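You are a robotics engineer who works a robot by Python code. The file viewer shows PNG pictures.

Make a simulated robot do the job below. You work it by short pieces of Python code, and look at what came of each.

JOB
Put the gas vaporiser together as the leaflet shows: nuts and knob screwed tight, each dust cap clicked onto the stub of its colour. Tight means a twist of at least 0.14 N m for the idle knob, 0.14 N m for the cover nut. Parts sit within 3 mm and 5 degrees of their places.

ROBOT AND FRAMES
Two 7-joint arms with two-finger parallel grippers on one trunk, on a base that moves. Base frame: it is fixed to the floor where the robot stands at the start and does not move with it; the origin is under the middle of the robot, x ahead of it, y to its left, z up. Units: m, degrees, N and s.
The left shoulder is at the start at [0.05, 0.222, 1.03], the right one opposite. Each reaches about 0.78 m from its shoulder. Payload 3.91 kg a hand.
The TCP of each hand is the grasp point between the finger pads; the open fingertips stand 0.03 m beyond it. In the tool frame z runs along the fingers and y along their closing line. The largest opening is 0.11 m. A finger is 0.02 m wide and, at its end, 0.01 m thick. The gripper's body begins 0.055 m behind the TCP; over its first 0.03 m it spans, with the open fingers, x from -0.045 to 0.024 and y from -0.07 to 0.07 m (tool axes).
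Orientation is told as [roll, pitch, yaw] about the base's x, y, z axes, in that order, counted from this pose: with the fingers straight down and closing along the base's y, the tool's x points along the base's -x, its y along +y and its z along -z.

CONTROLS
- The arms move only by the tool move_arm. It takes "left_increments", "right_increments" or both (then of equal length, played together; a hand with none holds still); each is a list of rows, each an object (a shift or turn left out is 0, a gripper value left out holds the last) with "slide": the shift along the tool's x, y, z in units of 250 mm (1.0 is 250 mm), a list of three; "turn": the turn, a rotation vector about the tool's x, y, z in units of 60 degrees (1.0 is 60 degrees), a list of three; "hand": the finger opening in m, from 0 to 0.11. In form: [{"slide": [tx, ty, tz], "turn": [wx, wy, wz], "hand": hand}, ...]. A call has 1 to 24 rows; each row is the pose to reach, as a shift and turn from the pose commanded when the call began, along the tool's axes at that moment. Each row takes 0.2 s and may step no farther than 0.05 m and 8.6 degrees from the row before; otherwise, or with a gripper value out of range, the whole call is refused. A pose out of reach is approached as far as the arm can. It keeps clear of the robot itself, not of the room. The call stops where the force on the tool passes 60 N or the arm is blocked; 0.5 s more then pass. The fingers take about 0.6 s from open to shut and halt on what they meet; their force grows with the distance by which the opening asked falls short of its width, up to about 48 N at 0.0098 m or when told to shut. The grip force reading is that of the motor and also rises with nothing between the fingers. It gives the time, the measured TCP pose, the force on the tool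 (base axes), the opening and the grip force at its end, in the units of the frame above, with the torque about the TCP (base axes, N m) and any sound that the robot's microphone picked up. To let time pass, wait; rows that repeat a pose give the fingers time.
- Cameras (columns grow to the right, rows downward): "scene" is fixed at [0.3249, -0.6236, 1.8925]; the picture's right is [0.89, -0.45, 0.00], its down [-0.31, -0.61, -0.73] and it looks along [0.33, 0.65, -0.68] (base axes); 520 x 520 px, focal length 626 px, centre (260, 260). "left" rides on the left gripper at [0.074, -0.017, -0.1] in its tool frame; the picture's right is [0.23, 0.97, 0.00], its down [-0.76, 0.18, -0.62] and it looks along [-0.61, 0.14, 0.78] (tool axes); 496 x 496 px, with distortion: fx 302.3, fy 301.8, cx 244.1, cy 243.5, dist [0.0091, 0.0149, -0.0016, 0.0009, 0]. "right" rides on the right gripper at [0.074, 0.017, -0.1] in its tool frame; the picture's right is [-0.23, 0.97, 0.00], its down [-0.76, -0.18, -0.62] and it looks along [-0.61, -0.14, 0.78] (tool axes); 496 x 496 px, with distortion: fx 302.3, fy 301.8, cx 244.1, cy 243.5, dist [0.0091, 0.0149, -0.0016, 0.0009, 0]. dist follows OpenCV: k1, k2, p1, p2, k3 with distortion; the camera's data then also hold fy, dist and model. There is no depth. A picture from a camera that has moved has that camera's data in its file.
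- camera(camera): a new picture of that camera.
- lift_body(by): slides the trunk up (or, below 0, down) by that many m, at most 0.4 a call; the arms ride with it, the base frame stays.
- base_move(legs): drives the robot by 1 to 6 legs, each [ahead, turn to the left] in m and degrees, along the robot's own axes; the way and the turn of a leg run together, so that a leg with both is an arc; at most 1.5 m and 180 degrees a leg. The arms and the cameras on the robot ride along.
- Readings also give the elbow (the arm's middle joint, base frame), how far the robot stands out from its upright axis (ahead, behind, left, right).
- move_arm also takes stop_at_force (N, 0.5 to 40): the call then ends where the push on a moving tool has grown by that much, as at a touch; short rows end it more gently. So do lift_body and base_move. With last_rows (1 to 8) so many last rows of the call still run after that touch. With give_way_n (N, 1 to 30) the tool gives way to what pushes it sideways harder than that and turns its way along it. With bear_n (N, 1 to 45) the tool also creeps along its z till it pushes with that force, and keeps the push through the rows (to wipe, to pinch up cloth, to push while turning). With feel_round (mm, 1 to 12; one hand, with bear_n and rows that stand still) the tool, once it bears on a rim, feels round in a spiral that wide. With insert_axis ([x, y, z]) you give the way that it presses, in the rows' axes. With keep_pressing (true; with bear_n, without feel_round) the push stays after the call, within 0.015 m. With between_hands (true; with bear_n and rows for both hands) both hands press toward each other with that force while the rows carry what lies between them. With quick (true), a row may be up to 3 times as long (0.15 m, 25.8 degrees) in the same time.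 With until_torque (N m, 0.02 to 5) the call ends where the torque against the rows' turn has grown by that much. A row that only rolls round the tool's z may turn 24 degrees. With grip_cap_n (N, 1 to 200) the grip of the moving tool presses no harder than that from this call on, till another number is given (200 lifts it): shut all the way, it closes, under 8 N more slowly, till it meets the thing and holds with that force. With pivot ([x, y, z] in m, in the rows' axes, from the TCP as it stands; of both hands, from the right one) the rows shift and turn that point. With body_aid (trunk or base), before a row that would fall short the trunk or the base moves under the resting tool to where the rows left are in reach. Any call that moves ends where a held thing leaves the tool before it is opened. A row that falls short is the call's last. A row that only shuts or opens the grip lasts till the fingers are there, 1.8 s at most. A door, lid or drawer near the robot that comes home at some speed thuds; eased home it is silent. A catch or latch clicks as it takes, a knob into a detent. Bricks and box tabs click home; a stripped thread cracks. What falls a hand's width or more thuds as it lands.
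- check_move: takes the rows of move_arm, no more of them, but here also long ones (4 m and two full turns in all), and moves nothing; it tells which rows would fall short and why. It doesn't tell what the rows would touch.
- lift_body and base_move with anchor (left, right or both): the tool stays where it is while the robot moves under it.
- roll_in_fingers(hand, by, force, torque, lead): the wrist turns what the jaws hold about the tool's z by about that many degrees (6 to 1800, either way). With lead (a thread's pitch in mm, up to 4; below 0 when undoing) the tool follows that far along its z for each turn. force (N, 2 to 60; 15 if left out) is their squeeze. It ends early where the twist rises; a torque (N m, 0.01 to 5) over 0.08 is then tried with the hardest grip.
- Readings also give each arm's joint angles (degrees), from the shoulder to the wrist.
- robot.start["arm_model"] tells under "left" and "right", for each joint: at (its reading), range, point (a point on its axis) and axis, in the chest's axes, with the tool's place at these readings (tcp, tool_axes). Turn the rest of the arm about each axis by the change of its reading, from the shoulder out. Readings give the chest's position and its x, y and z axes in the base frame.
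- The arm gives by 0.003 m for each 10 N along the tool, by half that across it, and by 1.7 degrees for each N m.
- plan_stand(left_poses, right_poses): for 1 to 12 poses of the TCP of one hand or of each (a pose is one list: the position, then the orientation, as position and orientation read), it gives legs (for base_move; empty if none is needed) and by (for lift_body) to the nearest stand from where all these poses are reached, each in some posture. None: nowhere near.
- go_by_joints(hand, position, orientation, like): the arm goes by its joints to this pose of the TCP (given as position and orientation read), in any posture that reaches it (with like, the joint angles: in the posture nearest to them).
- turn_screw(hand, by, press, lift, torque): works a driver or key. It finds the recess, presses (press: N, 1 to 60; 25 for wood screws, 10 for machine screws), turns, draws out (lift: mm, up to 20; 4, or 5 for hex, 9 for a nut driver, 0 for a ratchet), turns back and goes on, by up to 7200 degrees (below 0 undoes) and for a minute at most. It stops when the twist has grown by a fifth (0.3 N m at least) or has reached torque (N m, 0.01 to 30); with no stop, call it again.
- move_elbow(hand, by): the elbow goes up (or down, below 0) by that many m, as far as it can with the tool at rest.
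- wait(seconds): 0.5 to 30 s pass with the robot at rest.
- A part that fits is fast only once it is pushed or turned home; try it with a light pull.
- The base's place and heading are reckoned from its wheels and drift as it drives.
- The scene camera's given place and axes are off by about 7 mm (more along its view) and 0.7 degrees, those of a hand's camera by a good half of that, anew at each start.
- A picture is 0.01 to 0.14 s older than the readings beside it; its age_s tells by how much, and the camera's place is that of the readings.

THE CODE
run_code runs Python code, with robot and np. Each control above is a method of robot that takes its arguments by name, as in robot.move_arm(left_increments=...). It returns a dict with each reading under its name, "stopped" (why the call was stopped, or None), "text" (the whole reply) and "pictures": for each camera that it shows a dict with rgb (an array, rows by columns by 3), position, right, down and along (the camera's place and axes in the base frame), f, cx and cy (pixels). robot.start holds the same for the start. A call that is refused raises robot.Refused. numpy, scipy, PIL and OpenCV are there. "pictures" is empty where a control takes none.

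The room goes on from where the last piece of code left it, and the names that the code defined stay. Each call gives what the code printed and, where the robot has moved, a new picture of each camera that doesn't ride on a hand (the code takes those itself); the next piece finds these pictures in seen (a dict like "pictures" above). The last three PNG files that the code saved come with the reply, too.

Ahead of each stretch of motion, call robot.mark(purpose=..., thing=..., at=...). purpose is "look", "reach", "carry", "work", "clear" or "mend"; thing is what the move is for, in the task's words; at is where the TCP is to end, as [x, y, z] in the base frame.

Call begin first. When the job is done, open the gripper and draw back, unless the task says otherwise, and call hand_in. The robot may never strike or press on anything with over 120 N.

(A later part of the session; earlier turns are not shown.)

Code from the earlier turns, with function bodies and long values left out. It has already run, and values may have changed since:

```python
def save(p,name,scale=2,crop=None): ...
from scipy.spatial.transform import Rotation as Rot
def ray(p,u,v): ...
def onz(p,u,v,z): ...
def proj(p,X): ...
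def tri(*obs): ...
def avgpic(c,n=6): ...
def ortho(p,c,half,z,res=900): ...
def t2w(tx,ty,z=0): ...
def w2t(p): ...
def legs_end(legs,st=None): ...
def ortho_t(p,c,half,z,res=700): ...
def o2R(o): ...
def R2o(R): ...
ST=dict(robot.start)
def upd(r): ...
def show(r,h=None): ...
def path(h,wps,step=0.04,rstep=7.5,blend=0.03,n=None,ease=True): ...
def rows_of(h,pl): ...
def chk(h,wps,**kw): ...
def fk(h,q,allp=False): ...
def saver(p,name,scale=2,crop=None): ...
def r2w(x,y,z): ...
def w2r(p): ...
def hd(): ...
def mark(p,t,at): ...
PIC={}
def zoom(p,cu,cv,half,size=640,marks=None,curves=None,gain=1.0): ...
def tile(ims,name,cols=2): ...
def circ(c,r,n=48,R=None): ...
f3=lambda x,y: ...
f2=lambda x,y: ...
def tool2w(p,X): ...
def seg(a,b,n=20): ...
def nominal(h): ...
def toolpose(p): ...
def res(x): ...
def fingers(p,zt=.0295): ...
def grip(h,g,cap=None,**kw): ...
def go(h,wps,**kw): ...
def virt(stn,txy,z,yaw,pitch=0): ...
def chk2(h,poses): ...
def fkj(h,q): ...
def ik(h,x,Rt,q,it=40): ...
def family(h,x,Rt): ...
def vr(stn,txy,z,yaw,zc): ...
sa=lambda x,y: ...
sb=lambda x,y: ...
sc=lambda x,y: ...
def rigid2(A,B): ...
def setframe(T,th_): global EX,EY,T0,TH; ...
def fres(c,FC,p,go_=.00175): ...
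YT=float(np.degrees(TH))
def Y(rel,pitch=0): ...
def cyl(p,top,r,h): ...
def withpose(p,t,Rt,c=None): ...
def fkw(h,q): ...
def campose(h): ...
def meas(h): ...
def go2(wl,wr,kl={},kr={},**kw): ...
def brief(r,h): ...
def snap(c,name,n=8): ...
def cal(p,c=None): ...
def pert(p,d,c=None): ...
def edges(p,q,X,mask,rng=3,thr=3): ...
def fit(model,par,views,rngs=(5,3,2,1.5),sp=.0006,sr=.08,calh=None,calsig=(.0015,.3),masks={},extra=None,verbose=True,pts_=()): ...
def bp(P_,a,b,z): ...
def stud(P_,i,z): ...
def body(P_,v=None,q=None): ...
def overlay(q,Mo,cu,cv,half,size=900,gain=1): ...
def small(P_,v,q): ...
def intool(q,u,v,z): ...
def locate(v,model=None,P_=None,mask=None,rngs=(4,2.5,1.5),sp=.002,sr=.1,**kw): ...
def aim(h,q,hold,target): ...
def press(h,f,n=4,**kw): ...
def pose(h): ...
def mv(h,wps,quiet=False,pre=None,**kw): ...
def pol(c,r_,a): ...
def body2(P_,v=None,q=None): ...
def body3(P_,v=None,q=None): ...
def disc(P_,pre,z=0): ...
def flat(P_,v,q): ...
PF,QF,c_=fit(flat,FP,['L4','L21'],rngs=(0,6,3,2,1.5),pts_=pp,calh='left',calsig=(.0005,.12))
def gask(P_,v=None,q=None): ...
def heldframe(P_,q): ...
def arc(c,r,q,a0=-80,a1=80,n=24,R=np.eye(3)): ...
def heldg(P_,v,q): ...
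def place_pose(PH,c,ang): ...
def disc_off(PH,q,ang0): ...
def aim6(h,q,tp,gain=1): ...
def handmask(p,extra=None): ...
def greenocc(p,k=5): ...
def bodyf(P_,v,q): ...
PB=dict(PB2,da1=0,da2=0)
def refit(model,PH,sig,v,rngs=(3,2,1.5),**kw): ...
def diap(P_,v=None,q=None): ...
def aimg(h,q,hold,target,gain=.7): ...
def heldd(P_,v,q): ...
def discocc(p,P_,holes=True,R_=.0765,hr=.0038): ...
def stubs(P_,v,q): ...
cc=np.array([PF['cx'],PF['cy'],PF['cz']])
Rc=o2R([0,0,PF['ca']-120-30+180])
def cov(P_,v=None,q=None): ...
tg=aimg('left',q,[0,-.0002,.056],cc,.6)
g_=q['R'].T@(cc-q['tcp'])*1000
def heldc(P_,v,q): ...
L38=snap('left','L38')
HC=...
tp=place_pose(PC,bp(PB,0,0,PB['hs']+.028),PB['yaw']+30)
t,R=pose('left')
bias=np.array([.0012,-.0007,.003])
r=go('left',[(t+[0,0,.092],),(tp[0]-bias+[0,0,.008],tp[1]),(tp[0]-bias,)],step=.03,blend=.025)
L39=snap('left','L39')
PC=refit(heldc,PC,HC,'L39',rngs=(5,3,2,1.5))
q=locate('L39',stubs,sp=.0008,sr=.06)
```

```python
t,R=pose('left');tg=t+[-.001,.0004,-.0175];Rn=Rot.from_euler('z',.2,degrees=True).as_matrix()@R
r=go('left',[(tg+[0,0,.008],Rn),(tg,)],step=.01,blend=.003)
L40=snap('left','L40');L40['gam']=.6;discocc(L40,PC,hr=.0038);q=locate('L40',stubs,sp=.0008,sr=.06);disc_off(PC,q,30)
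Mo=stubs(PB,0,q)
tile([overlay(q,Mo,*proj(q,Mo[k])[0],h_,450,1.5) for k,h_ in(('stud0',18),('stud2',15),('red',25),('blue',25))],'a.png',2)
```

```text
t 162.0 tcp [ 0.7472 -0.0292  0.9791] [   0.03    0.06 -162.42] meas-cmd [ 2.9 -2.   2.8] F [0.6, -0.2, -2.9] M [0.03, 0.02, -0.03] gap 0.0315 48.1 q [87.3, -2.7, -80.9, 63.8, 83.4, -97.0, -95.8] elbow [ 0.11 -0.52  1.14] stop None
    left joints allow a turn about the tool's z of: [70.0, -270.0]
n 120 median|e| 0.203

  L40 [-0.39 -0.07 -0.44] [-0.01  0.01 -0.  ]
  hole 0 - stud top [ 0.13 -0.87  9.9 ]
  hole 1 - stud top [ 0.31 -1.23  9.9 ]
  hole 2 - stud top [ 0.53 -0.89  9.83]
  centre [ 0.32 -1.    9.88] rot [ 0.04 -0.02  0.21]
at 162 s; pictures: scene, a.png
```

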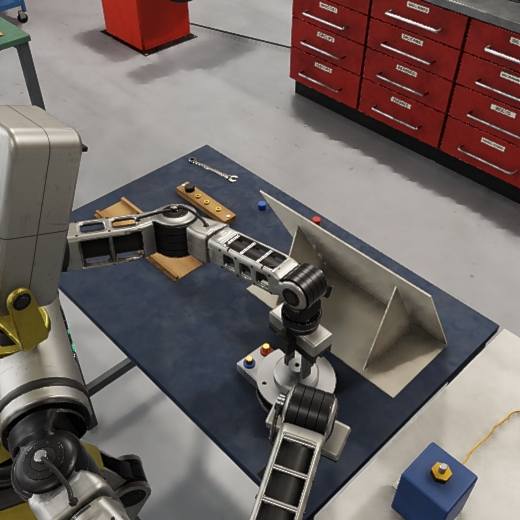

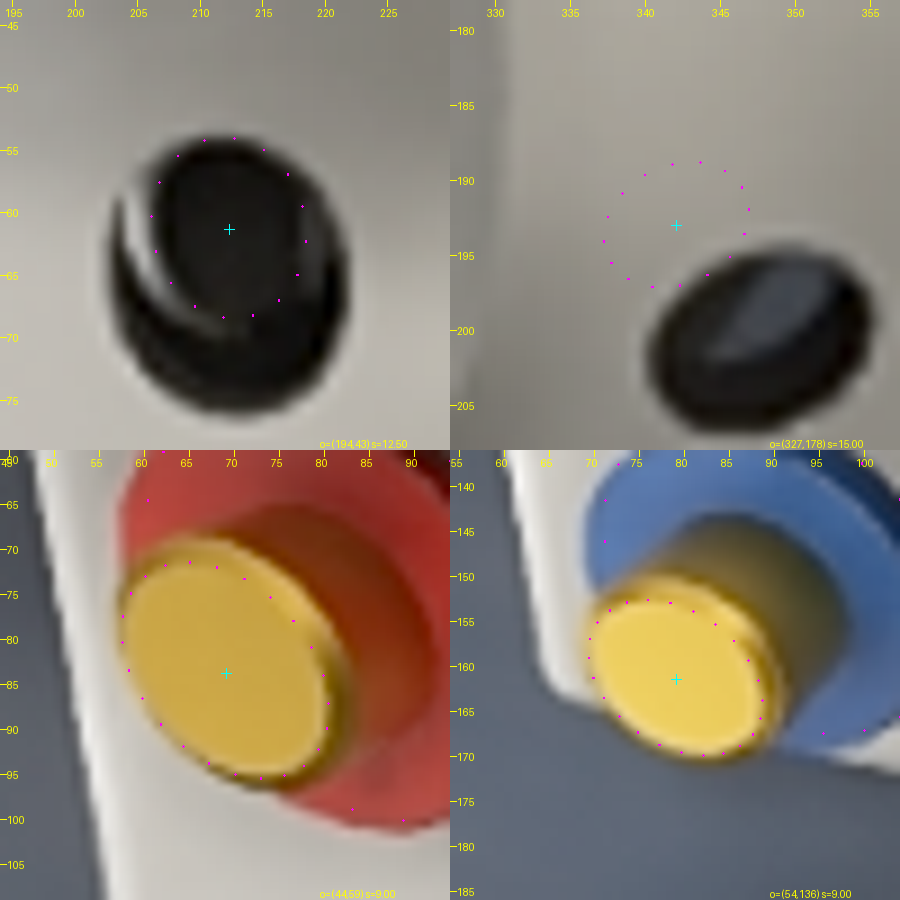

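```python
t,R=pose('left');tg=t+[-.0002,.0006,-.002]
r=go('left',[(tg,),(tg-[0,0,.022],)],step=.0025,blend=0,stop_at_force=8)
L41=snap('left','L41');q=locate('L41',stubs,sp=.0008,sr=.06);disc_off(PC,q,30)
overlay(q,dict(stubs(PB,0,q),**heldc(PC,0,q)),220,170,200,900).save('a.png')
R16=snap('right','R16');zoom(R16,340,170,90,720).save('b.png')
```

```text
t 164.9 tcp [ 0.7456 -0.0275  0.9588] [   0.05    0.22 -162.53]  F [2.9, 0.3, -1.5] M [0.01, -0.08, -0.04] gap 0.0315 47.5 q [85.1, -2.1, -81.8, 65.0, 81.7, -95.4, -95.4] elbow [ 0.11 -0.52  1.12] stop stopped in row 11 (left hand): the force on the tool changed by as much as was asked; the commanded pose now lies on the row's line, as far along as the tool got
    left joints allow a turn about the tool's z of: [70.0, -270.0]
    stopped in row 11 (left hand): the force on the tool changed by as much as was asked; the commanded pose now lies on the row's line, as far along as the tool got
n 143 median|e| 0.36

  L41 [-0.08 -0.44  0.17] [-0.01  0.01  0.02]
  hole 0 - stud top [-0.94  0.41 -9.65]
  hole 1 - stud top [-0.81  0.21 -9.95]
  hole 2 - stud top [-0.7   0.43 -9.82]
  centre [-0.82  0.35 -9.81] rot [-0.07 -0.14  0.12]
at 165 s; pictures: scene, a.png, b.png
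```

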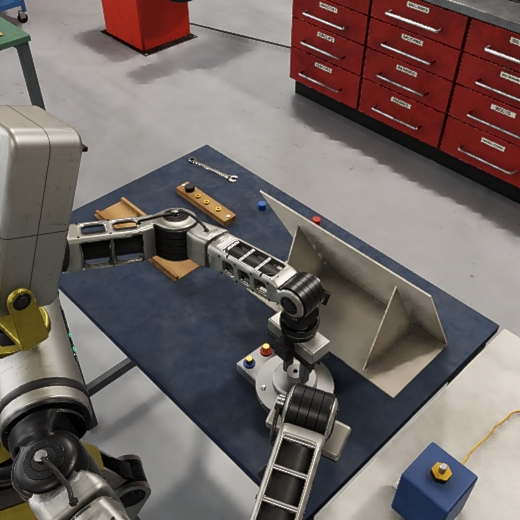

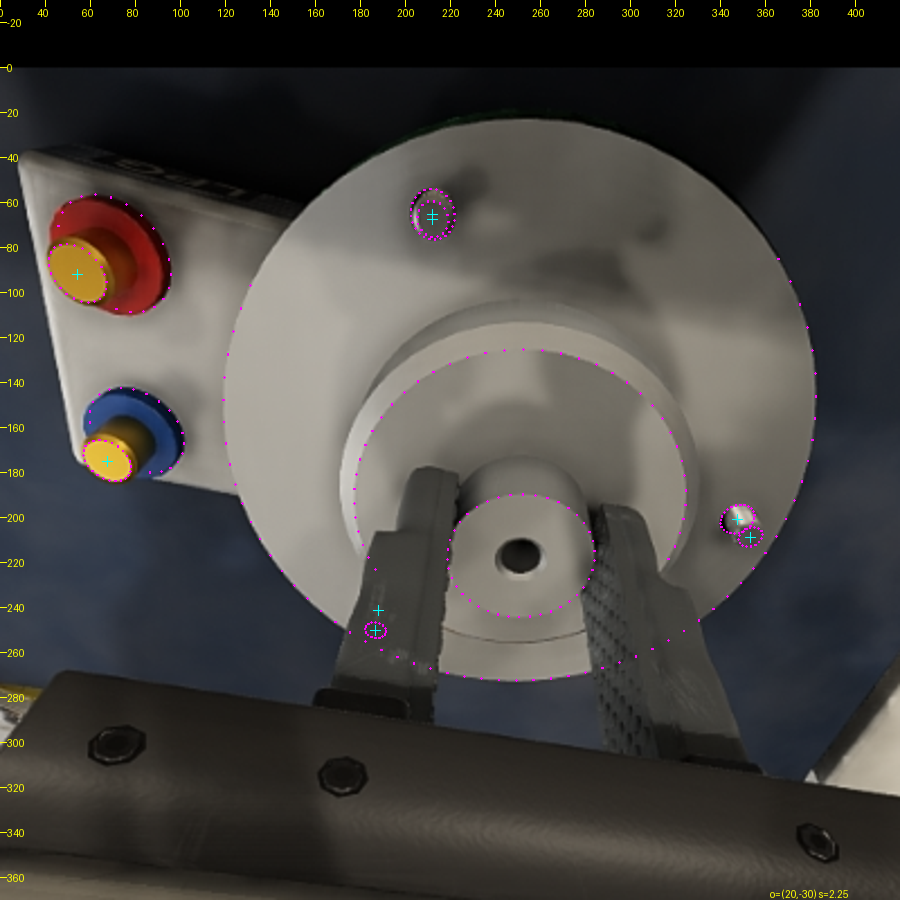

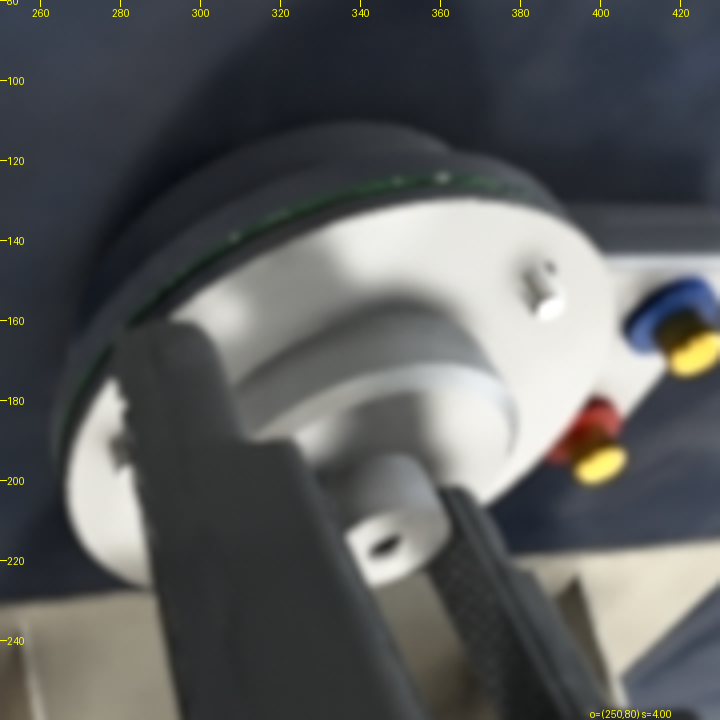

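```python
t,R=pose('left');mark('clear','cover',t+[0,0,.045])
r=go('left',[(t+[0,0,.045],)],pre=[([0,0,-.001],.048)],step=.03)
L42=snap('left','L42');q=locate('L42',stubs,sp=.0008,sr=.06)
ct=bp(PB,0,0,.010)
overlay(q,dict(stubs(PB,0,q),a=circ(ct,.075,90),b=circ(ct+[0,0,.022],.039),c=circ(ct+[0,0,.04],.016),d=circ(ct+[0,0,.018],.043),e=circ(ct,.043)),220,150,170,900).save('a.png')
WL=[(t2w(.17,-.6,1.03),Y(-150),.03),(t2w(.22,-.4,1.02),Y(-105)),(t2w(.335,-.225,.99),Y(-60))]
WR=[(r2w(.27,-.33,1.1),o2R([0,0,hd()-20]))]
chk('left',WL);chk('right',WR);print(w2t(ST['chest position']),hd()-YT)
```

```text
t 166.0 tcp [ 0.7463 -0.0286  1.0036] [  -0.12   -0.04 -162.53] meas-cmd [ 1.1 -1.1 -0.7] F [-0.3, 0.5, -0.4] M [-0.01, 0.04, -0.02] gap 0.0482 0.1 q [89.1, -3.1, -78.7, 63.4, 84.0, -99.8, -95.9] elbow [ 0.11 -0.53  1.15] stop None
    left joints allow a turn about the tool's z of: [70.0, -270.0]
n 139 median|e| 0.238

  L42 [-0.45 -0.13 -0.35] [-0.    0.01  0.02]
rows 19
every row is in reach
rows 10
every row is in reach
[-0.2748 -0.5792  1.147 ] -20.698549613033247
at 166 s; pictures: scene, a.png
```

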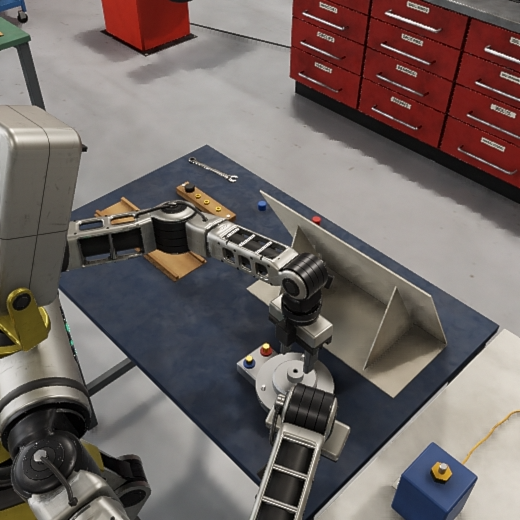

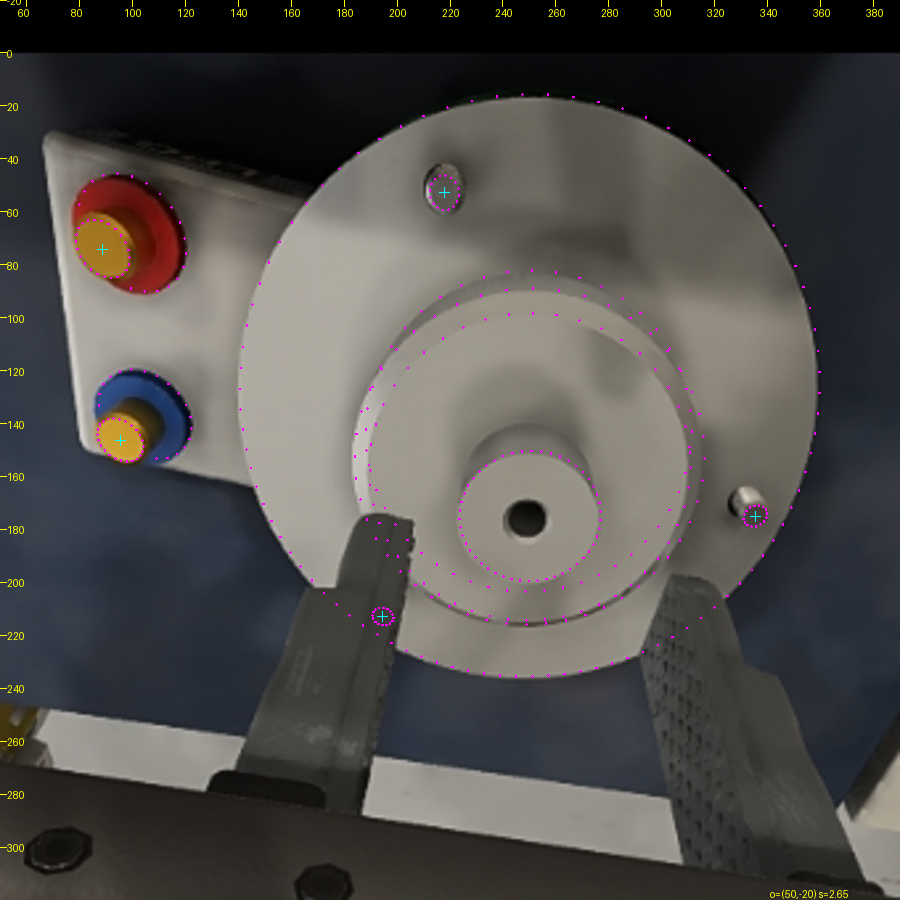

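```python
mark('reach','cover nut',t2w(.427,-.27,.905))
r=go2(WL,WR)
L43=snap('left','L43');ch0=(np.array(ST['chest position']),hd(),list(ST['robot x, y, heading']))
r=upd(robot.base_move(legs=[[.085,0]]));CMD={'left':None,'right':None};show(r,'left');print(w2t(ST['chest position']))
L44=snap('left','L44')
save(L43,'a.png',2.5,(0,0,496,340));save(L44,'b.png',2.5,(0,0,496,340))
```

```text
t 170.4 tcp [0.7196 0.5822 0.9926] [ -0.14   0.52 -40.1 ] meas-cmd [-2.1  1.1  2.6] F [0.7, 0.4, 0.4] M [0.02, 0.0, -0.01] gap 0.0304 0.1 q [86.0, 71.1, -77.7, 65.9, 85.0, -97.7, -45.1] elbow [ 0.05 -0.17  1.15] stop None
    left joints allow a turn about the tool's z of: [120.0, -210.0]
t 170.4 tcp [ 0.5249 -0.2936  1.0994] [ -0.06  -0.01 -20.97] meas-cmd [-2.1 -0.7 -0.6] F [0.6, -0.9, 0.2] M [0.0, -0.01, -0.02] gap 0.0294 0.1 q [110.7, 87.3, -77.4, 131.5, -65.8, 113.6, -110.3] elbow [-0.38 -1.09  1.17] stop None
    right joints allow a turn about the tool's z of: [280.0, -60.0]
clock: 171.7
left_position: [0.804, 0.5807, 0.9913]
left_orientation: [-0.1, 0.6, -40.3]
left_wrist_force: [0.0, 1.0, -0.4]
left_moment: [0.0, 0.01, 0.02]
left_finger_gap: 0.0304
left_finger_force: 0.1
left_joint angles: [86.0, 71.1, -77.7, 65.8, 85.0, -97.6, -45.1]
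left_elbow: [0.5214, 0.5397, 1.147]
trunk travel left (down, up): [-0.393, 0.09]
robot x, y, heading: [0.3468, 0.0404, -0.9]
chest position: [0.3498, 0.0404, 1.15]
[-0.1974 -0.6087  1.15  ]
at 172 s; pictures: scene, a.png, b.png
```

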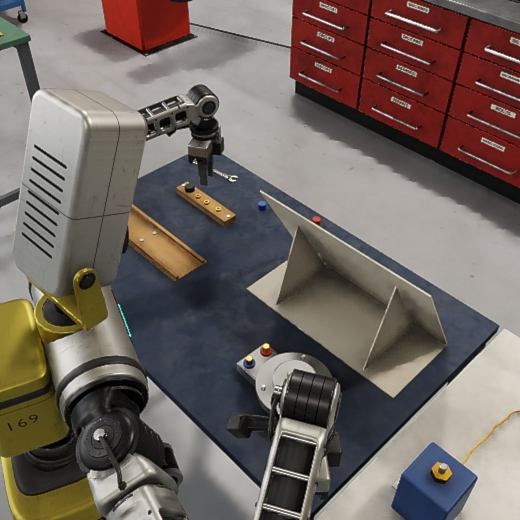

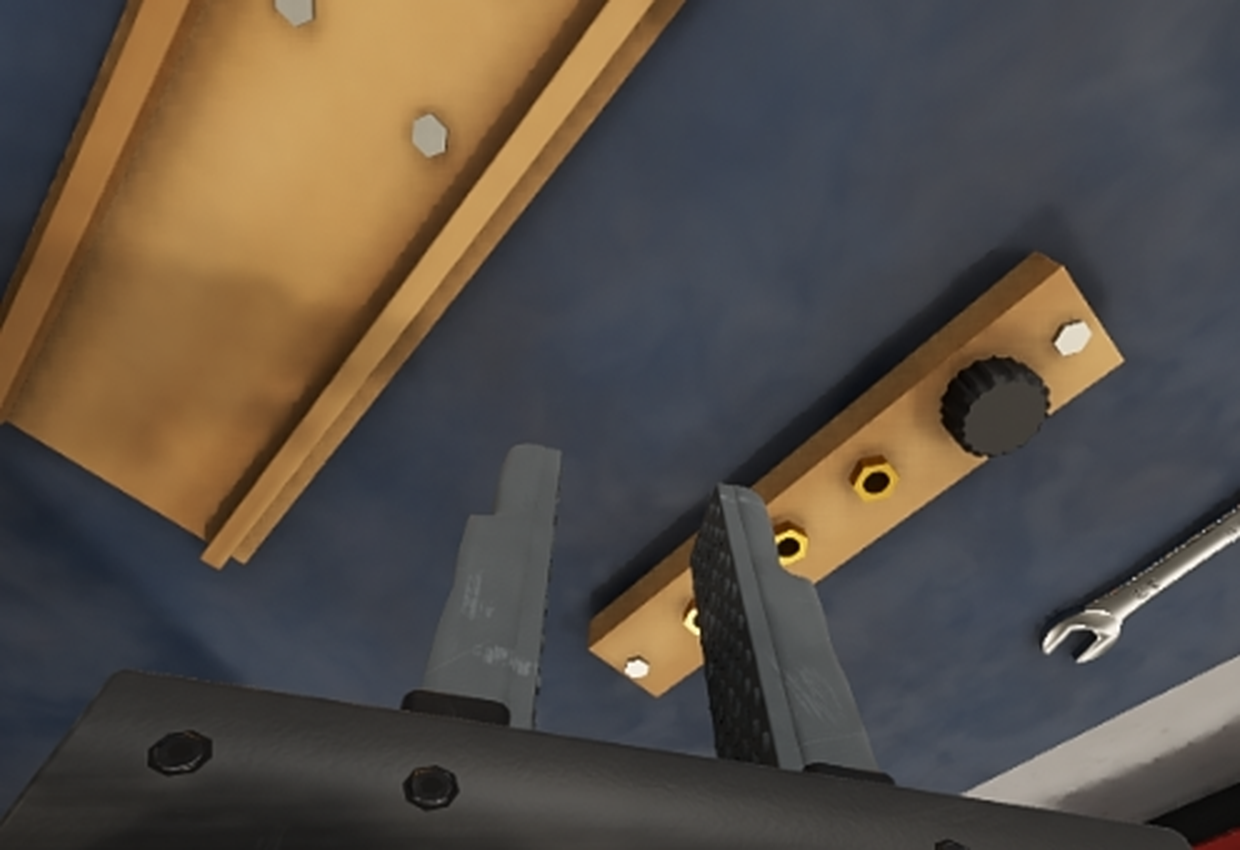

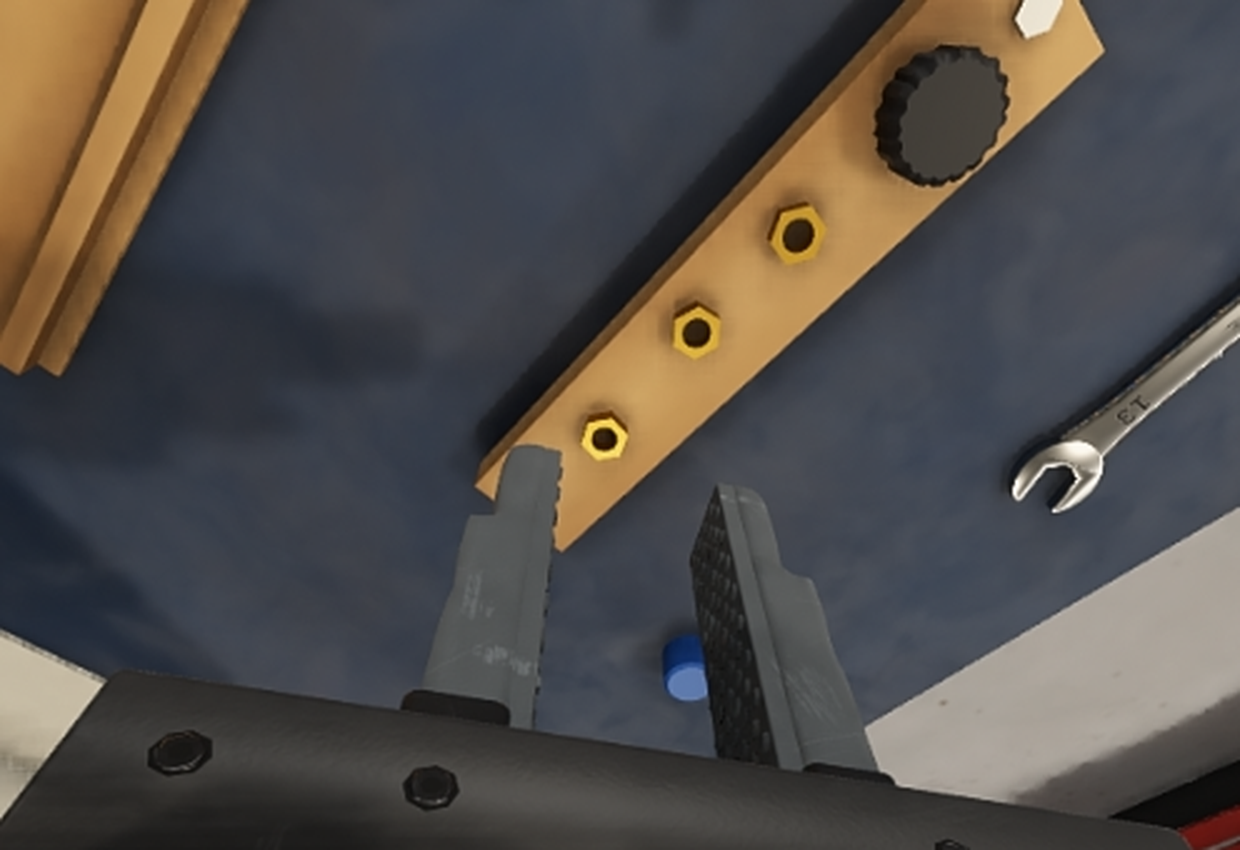

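```python
def poly(V,n=6,trim=.2):
    V=np.array(V);return np.vstack([V[i]+np.outer(np.linspace(trim,1-trim,n),V[(i+1)%len(V)]-V[i]) for i in range(len(V))])
def line(a,b,n=8,trim=.15):
    X=np.array(a)+np.outer(np.linspace(trim,1-trim,n),np.array(b)-np.array(a));return np.vstack([X,X[-2:0:-1]+1e-7])
def hexl(o,name,c,ang,R=np.eye(3),af=.013):
    V=[np.array(c)+R@pol([0,0,0],af/np.sqrt(3),ang+60*i) for i in range(6)]
    for i in range(6): o[f'{name}e{i}']=line(V[i],V[(i+1)%6],5,.1)
GONE=set()
def strip(P_,v,q):
    f=lambda a,b,z=0:np.array([P_['bx'],P_['by'],P_['bz']+z])+Rot.from_euler('z',P_['ba'],degrees=True).apply([a,b,0])
    w,l=P_['bw']/2,P_['bl']/2;C=[f(-w,-l),f(w,-l),f(w,l),f(-w,l)];o={f'c{i}':C[i] for i in range(4)}
    for i in range(4): o[f'e{i}']=line(C[i],C[(i+1)%4],8 if i%2==0 else 24,.05)
    for i in (1,2,3):
        if i in PIC[v].get('gone',()): continue
        c=np.array([P_[f'n{i}x'],P_[f'n{i}y'],P_['bz']+P_['nh']]);o[f'n{i}']=c
        if v!='L4': hexl(o,f'n{i}',c,P_[f'n{i}a']);o[f'n{i}h']=circ(c,P_['nr'],20)
    o['k']=np.array([P_['kx'],P_['ky'],P_['bz']+P_['kh']]);o['kc']=arc(o['k'],P_['kr'],q,90,270,16)
    return o
X={}
for k,a,b in (('c0',(589,649),(476,484)),('c1',(657,697),(561,552)),('c2',(1124,360),(1105,48)),('n1',(876,482),(799,235)),('n2',(790,546),(697,333)),('k',(1005,415),(955,116))):
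    X[k]=tri((L43,a[0]/2.5,a[1]/2.5),(L44,b[0]/2.5,b[1]/2.5))[0];print(k,X[k])
X['n3']=onz(L44,605/2.5,439/2.5,X['n2'][2]);bc=(X['c0']+X['c2'])/2
def ang(c,u,v): d=onz(L44,u/2.5,v/2.5,c[2])-c;return np.degrees(np.arctan2(d[1],d[0]))
NP=dict(bx=(bc[0],.005),by=(bc[1],.005),bz=(bc[2],.004),ba=(YT,2),bw=(np.linalg.norm(X['c0']-X['c1']),.002),bl=(np.linalg.norm(X['c2']-X['c1']),.004),nh=(.0065,.0004),nr=(.004,.0005),kx=(X['k'][0],.003),ky=(X['k'][1],.003),kh=(X['k'][2]-bc[2],.004),kr=(.012,.002))
for i,uv in ((1,(796,267)),(2,(694,360)),(3,(616,458))): NP.update({f'n{i}x':(X[f'n{i}'][0],.003),f'n{i}y':(X[f'n{i}'][1],.003),f'n{i}a':(ang(X[f'n{i}'],*uv),8)})
pp=[('L43','c0',(235.6,259.6),1),('L43','c1',(262.8,278.8),1),('L43','c2',(449.6,144),1),('L43','c3',(425.2,106.4),1),('L44','c0',(190.4,193.6),1),('L44','c1',(224.4,220.8),1),('L44','c2',(442,19.2),1),
('L43','n1',(350.4,192.8),1),('L44','n1',(319.6,94),1),('L43','n2',(316,218.4),1),('L44','n2',(278.8,133.2),1),('L44','n3',(242,175.6),1),('L4','n2',(411,224.5),.5),('L4','n1',(432,222.7),.7),('L43','k',(402,166),1),('L44','k',(382,46.4),1)]
PIC['L4']=cal(PIC['L4'])
PN,QN,_=fit(strip,NP,['L4','L43','L44'],rngs=(0,3,2,1.5),pts_=pp,sp=.0008,sr=.06)
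tile([overlay(QN['L44'],strip(PN,'L44',QN['L44']),310,125,130,700),overlay(QN['L44'],strip(PN,'L44',QN['L44']),280,135,55,700)],'a.png')
```

```text
c0 [0.8206 0.5162 0.8714]
c1 [0.8582 0.5286 0.8711]
c2 [0.7925 0.7167 0.8705]
n1 [0.7955 0.6385 0.8761]
n2 [0.8068 0.6042 0.8762]
k [0.7859 0.6785 0.8837]
n 605 median|e| 0.114
bx=0.8066±0.0007; by=0.6161±0.0005; bz=0.8717±0.0010; ba=19.2226±0.0689; bw=0.0396±0.0002; bl=0.1984±0.0008; nh=0.0064±0.0003; nr=0.0041±0.0001; kx=0.7854±0.0006; ky=0.6769±0.0006; kh=0.0137±0.0005; kr=0.0133±0.0002; n1x=0.7948±0.0006; n1y=0.6381±0.0005; n1a=-38.5223±1.4857; n2x=0.8060±0.0006; n2y=0.6037±0.0005; n2a=-31.2904±1.7269; n3x=0.8231±0.0007; n3y=0.5645±0.0005; n3a=6.3220±2.2491
  L4 [-0.03  0.28  0.22] [0.02 0.   0.01]
  L43 [ 0.53 -0.14 -0.39] [ 0.   -0.   -0.01]
  L44 [-0.29  0.04  0.13] [-0.    0.    0.01]
at 172 s; pictures: a.png
```

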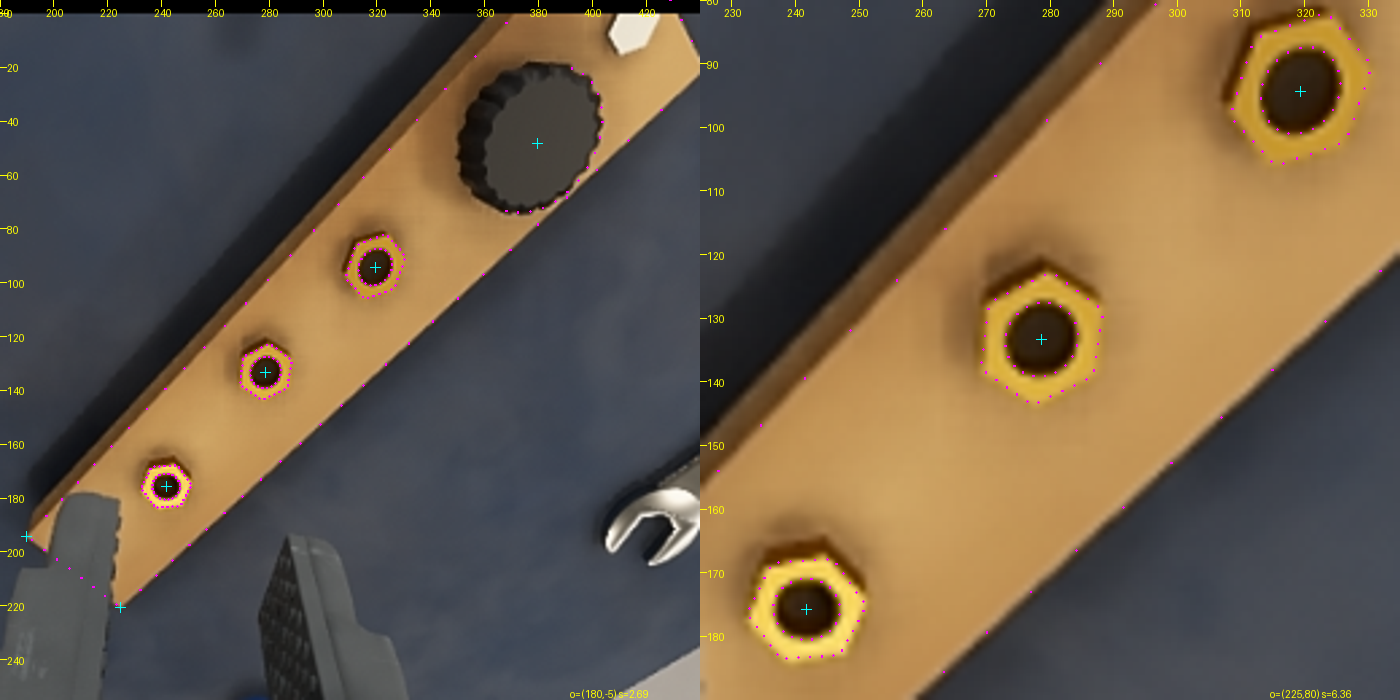

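```python
def nutpos(i): return np.array([PN[f'n{i}x'],PN[f'n{i}y'],PN['bz']+PN['nh']])
def relocate(v,i,rngs=(6,3,2,1.5)):
    par={k:(x,0) for k,x in PN.items()};par.update({f'n{i}x':(PN[f'n{i}x'],.001),f'n{i}y':(PN[f'n{i}y'],.001),f'n{i}a':(PN[f'n{i}a'],3)})
    P_,Q,_=fit(strip,par,[v],rngs=rngs,sp=.001,sr=.06);PN.update(P_);return Q[v]
n=nutpos(3);Rn=o2R([0,0,PN['n3a']-60]);mark('reach','cover nut',n+[0,0,.0245])
r=go('left',[(n+[0,0,.06],Rn,.022),(n+[0,0,.04],)],step=.03,blend=.01)
L45=snap('left','L45');q=relocate('L45',3);n=nutpos(3);print('nut in tool',q['R'].T@(n-q['tcp'])*1000,R2o(q['R']))
tile([overlay(q,strip(PN,'L45',q),260,130,130,700),overlay(q,strip(PN,'L45',q),250,185,30,700)],'a.png')
```

```text
t 173.0 tcp [0.8235 0.5638 0.9181] [ -0.01   0.   -53.58] meas-cmd [ 0.4 -0.6 -0. ] F [0.2, -0.2, 0.5] M [-0.02, -0.03, 0.01] gap 0.0224 0.1 q [77.0, 67.2, -78.8, 63.4, 85.9, -87.0, -56.9] elbow [ 0.14 -0.22  1.12] stop None
    left joints allow a turn about the tool's z of: [110.0, -230.0]
n 259 median|e| 0.191
n3x=0.8231±0.0001; n3y=0.5645±0.0001; n3a=9.1393±1.5649
  L45 [-0.67  0.63  0.46] [ 0.01 -0.01  0.03]
nut in tool [-0.1387  0.213  40.4191] [  0.0035   0.0026 -53.5509]
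at 173 s; pictures: scene, a.png
```

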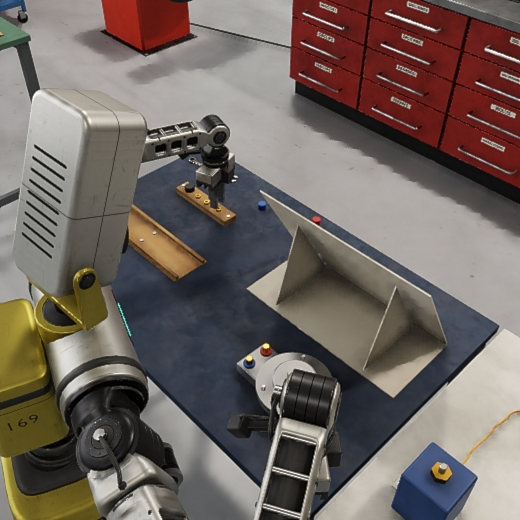

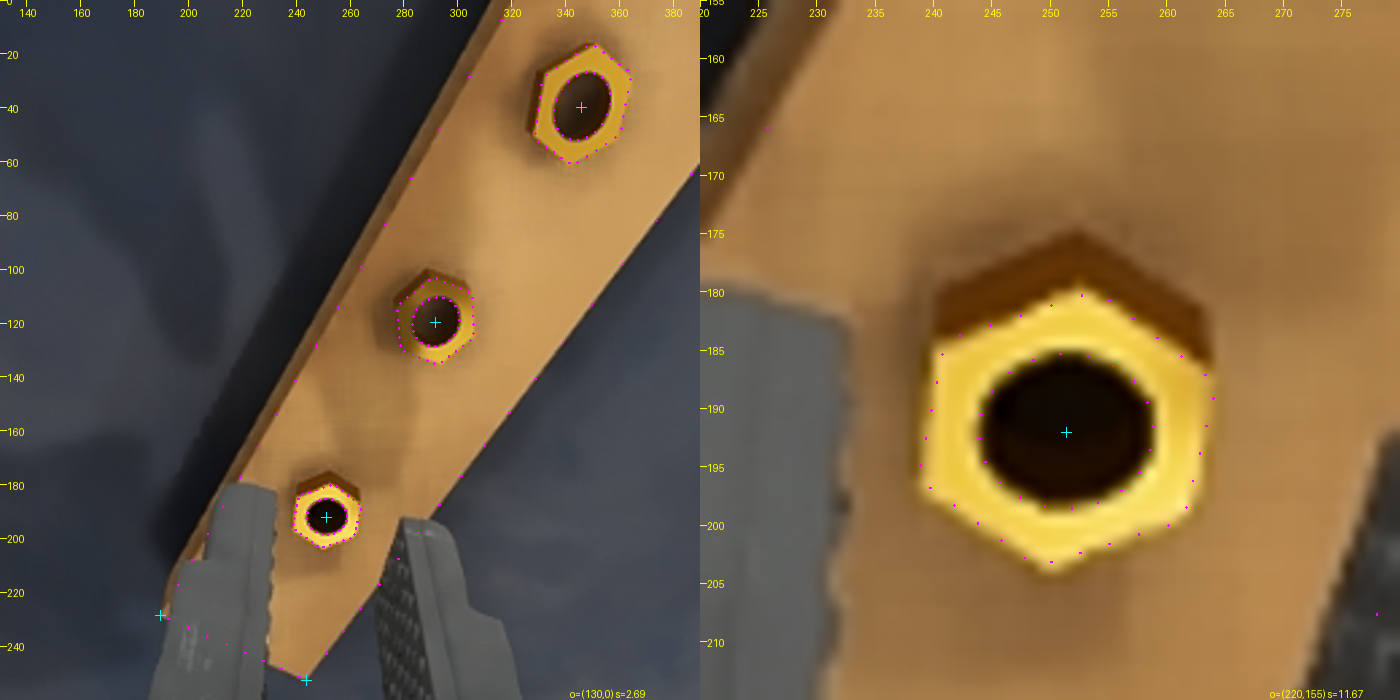

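```python
tg=aimg('left',q,[0,-.0001,.0242],n,.6)
r=go('left',[(tg+[0,0,.006],o2R([0,0,PN['n3a']-60.3])),(tg,)],step=.004,blend=0,stop_at_force=3)
L46=snap('left','L46');q=relocate('L46',3);n=nutpos(3);g_=q['R'].T@(n-q['tcp'])*1000;print('nut in tool',g_)
if np.abs(g_[:2]).max()<2 and g_[2]<25.3: r=grip('left',0.0,20)
def heldn(P_,v,q):
    c,Rg=heldframe(P_,q);o={'c':c,'h':circ(c,.0041,24,Rg)};hexl(o,'n',c,0,Rg);o.pop('ne1');o.pop('ne4');return o
L47=snap('left','L47')
HN=dict(hx=(g_[0]/1000,.002),hy=(-.0001,.002),hz=(g_[2]/1000,.00001),ta=(0,.001),tb=(0,.001),ha=(0,2))
PNh=refit(heldn,{k:v[0] for k,v in HN.items()},HN,'L47',rngs=(3,2,1.5))
tile([overlay(q,strip(PN,'L46',q),250,205,30,600),overlay(L47,heldn(PNh,0,L47),250,205,30,600)],'a.png')
```

```text
t 174.5 tcp [0.8233 0.5647 0.9025] [  0.02   0.04 -51.38] meas-cmd [-0.   0.2  0.6] F [0.1, -1.0, -0.6] M [-0.01, 0.02, 0.0] gap 0.0224 0.1 q [75.0, 66.9, -78.9, 62.9, 86.0, -84.9, -54.9] elbow [ 0.14 -0.21  1.12] stop None
    left joints allow a turn about the tool's z of: [110.0, -220.0]
n 246 median|e| 0.16
n3x=0.8231±0.0001; n3y=0.5645±0.0001; n3a=10.4927±1.4505
  L46 [-0.86  0.03  0.79] [ 0.01 -0.01  0.01]
nut in tool [-0.6674  0.3952 25.1269]
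t 175.8 tcp [0.823  0.5644 0.9023] [  0.02   0.03 -51.38] meas-cmd [-0.3 -0.1  0.4] F [-0.1, -1.1, 0.3] M [0.01, 0.03, -0.02] gap 0.0122 16.0 q [74.9, 67.0, -78.8, 63.1, 86.0, -84.9, -54.8] elbow [ 0.14 -0.21  1.12] stop None
    left_mean force: [-0.18, -0.09, 0.08]
    left joints allow a turn about the tool's z of: [110.0, -220.0]
n 33 median|e| 0.093
hx=-0.0005±0.0001; hy=-0.0001±0.0001; hz=0.0251±0.0000; ta=-0.0000±0.0010; tb=0.0000±0.0010; ha=-0.0933±1.7611
  L47 [-0. -0.  0.] [0. 0. 0.]
at 176 s; pictures: scene, a.png
```

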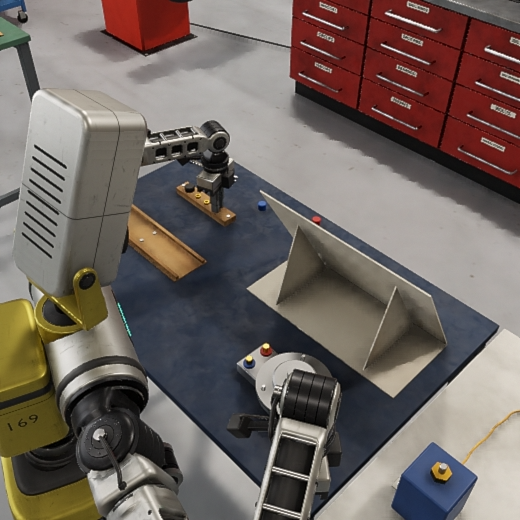

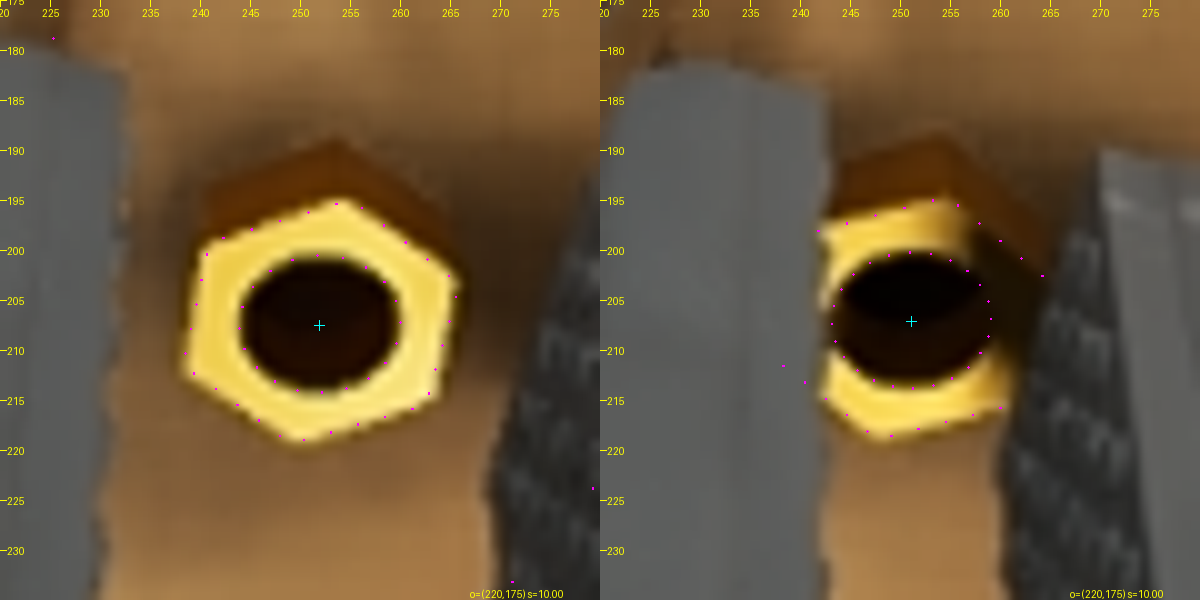

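```python
def asm(P_,v,q):
    o=stubs(P_,v,q)
    for k in('blue','red'): o.pop(k+'ring')
    for i in PIC[v].get('nost',()): o.pop(f'st{i}')
    c=bp(P_,P_['ox'],P_['oy'],P_['oz'])
    o.update(cout=arc(c,.075,q,60,300,60),cout2=arc(c,.075,q,-55,55,20),dome=circ(c+[0,0,.0221],.039,60),boss=circ(c+[0,0,.04],.016,40),bossc=c+[0,0,.04])
    return o
PB.update(ox=-.0005,oy=.0002,oz=.010)
def locasm(v,rngs=(5,3,2,1.5),so=.0002,sp=.001,keep=True,**kw):
    par={k:(x,0) for k,x in PB.items()};par.update(ox=(PB['ox'],so),oy=(PB['oy'],so),oz=(PB['oz'],so/2))
    P_,Q,_=fit(asm,par,[v],rngs=rngs,sp=sp,sr=.07,masks={v:kw.pop('mask',None)},**kw)
    if keep: PB.update(P_)
    return Q[v]
nm=[[[237,185],[268,185],[268,222],[237,222]]]
def syaw(i,side): return PB['yaw']+[30,150,270][i]+(0 if side=='in' else 180)
hn=np.array([PNh['hx'],PNh['hy'],PNh['hz']+.0064])
Rs_=o2R([0,0,syaw(2,'in')+30]);s2=stud(PB,2,PB['hs']);tg=s2-Rs_@hn
mark('carry','cover nut',tg)
t,R=pose('left');W=[(t+[0,0,.06],),(t2w(.25,-.38,1.0),Rs_),(t2w(.17,-.6,1.005),),([tg[0],tg[1],1.005],),(tg+[0,0,.022],)]
chk('left',W);r=go('left',W,blend=.02)
L48=snap('left','L48');q=locasm('L48',rngs=(7,4,2,1.5),so=.0005,sp=.002,mask=nm);print('off',(tool2w(q,hn)[0]-s2)*1000)
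tile([overlay(q,asm(PB,'L48',q),270,120,170,700),overlay(q,asm(PB,'L48',q),250,195,35,700)],'a.png')
```

```text
rows 22
every row is in reach
t 180.7 tcp [ 0.7627 -0.0886  0.9693] [  0.05  -0.08 -42.61] meas-cmd [-1.6 -1.5  1.5] F [-0.4, -0.8, -0.1] M [0.0, -0.01, -0.01] gap 0.0122 17.2 q [87.3, -9.1, -85.3, 70.3, 85.7, -93.9, 37.4] elbow [ 0.18 -0.58  1.14] stop None
    left joints allow a turn about the tool's z of: [210.0, -130.0]
n 185 median|e| 0.085
ox=-0.0006±0.0001; oy=0.0005±0.0001; oz=0.0100±0.0002
  L48 [ 0.82  0.04 -0.36] [ 0.02 -0.01  0.01]
off [-0.7471 -1.4398 23.0971]
at 181 s; pictures: scene, a.png
```

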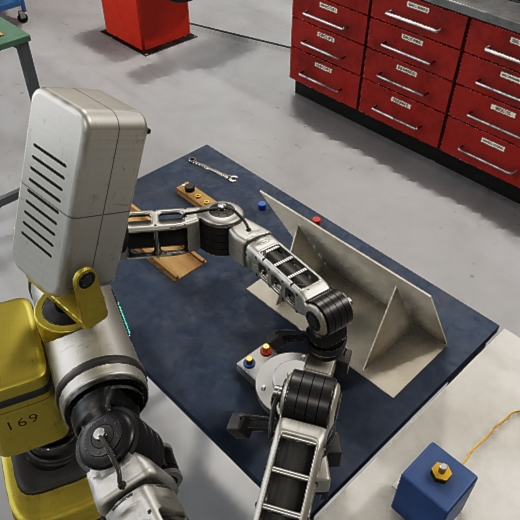

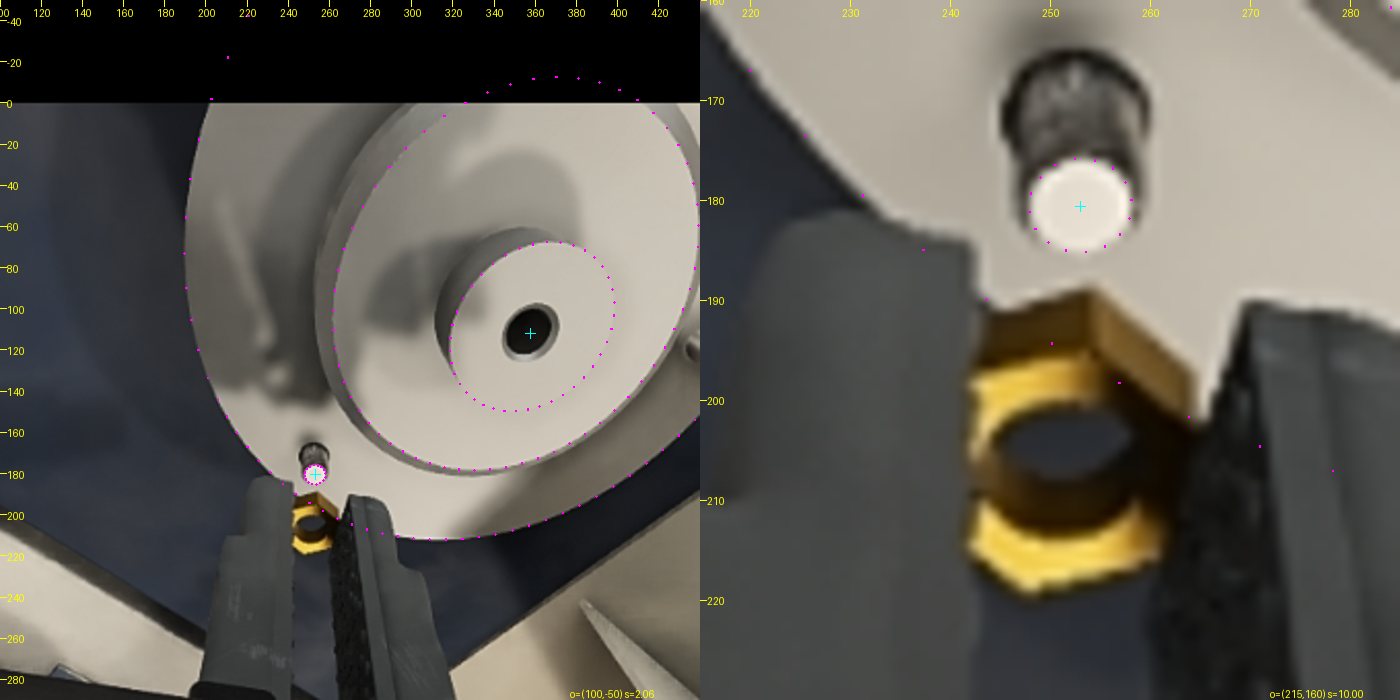

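```python
tg=aimg('left',q,hn,s2+[0,0,.0035],.5)
r=go('left',[(tg+[0,0,.008],),(tg,)],step=.01,blend=.003)
L49=snap('left','L49');L49['nost']=[2];q=locasm('L49',so=.00005,mask=nm);off=tool2w(q,hn)[0]-s2;print('off',off*1000)
tile([overlay(q,asm(PB,'L49',q),300,130,170,600),overlay(q,asm(PB,'L49',q),250,200,25,600)],'a.png')
```

```text
t 181.8 tcp [ 0.7639 -0.087   0.9497] [  0.05  -0.15 -42.67] meas-cmd [-0.8 -0.7  1.4] F [-0.6, 0.3, -0.8] M [0.01, -0.02, -0.04] gap 0.0122 16.4 q [85.3, -8.9, -86.6, 70.2, 84.1, -92.2, 37.0] elbow [ 0.17 -0.58  1.13] stop None
    left joints allow a turn about the tool's z of: [210.0, -130.0]
n 155 median|e| 0.075
ox=-0.0006±0.0000; oy=0.0005±0.0000; oz=0.0100±0.0000
  L49 [ 0.86 -0.43 -0.25] [ 0.   -0.01  0.02]
off [ 0.5316 -0.4186  3.5923]
at 182 s; pictures: scene, a.png
```

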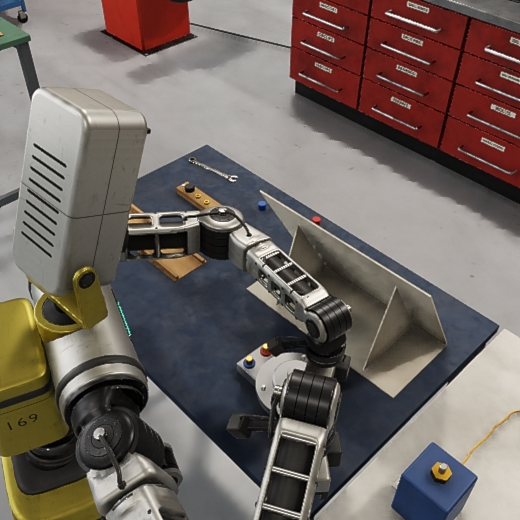

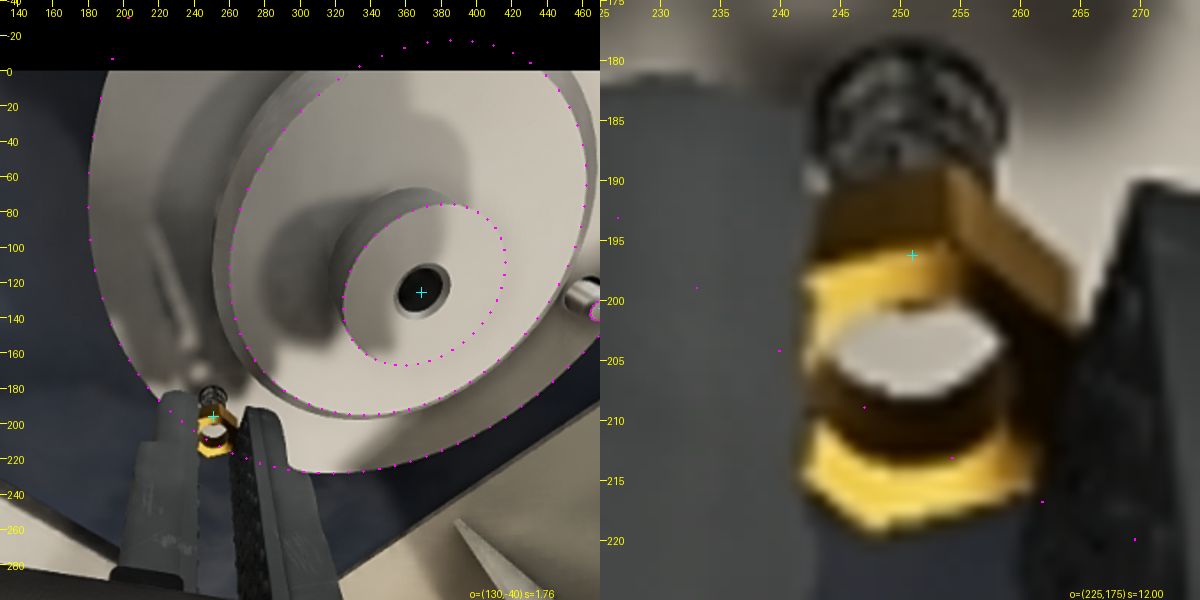

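```python
t,R=pose('left');tg=t+np.r_[-.6*off[:2],-.0012]
r=go('left',[(tg,),(tg-[0,0,.012],)],step=.0012,blend=0,stop_at_force=3)
def nutstate(name,i,hn,plot=True,rngs=(5,3,2,1.5)):
    p=snap('left',name);p['nost']=[i];q=locasm(name,rngs=rngs,so=.00002,mask=nm,verbose=False);s=stud(PB,i,PB['hs'])
    print('held point - stud top',((tool2w(q,hn)[0]-s)*1000).round(2),'stud top in tool',(q['R'].T@(s-q['tcp'])*1000).round(2));return q
q=nutstate('L50',2,hn)
overlay(q,dict(heldn(PNh,0,q),s=circ(s2,.003)),250,200,25,600).save('a.png')
```

```text
t 183.7 tcp [ 0.764  -0.0863  0.9458] [ -0.03  -0.16 -42.7 ]  F [0.1, -1.0, -0.5] M [0.0, 0.02, -0.01] gap 0.0122 16.3 q [84.9, -8.8, -86.8, 70.3, 83.8, -91.9, 37.0] elbow [ 0.18 -0.58  1.13] stop stopped in row 7 (left hand): the force on the tool changed by as much as was asked; the commanded pose now lies on the row's line, as far along as the tool got
    left joints allow a turn about the tool's z of: [210.0, -130.0]
    stopped in row 7 (left hand): the force on the tool changed by as much as was asked; the commanded pose now lies on the row's line, as far along as the tool got
held point - stud top [ 0.8   0.25 -0.36] stud top in tool [-0.12 -0.81 31.17]
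at 184 s; pictures: scene, a.png
```

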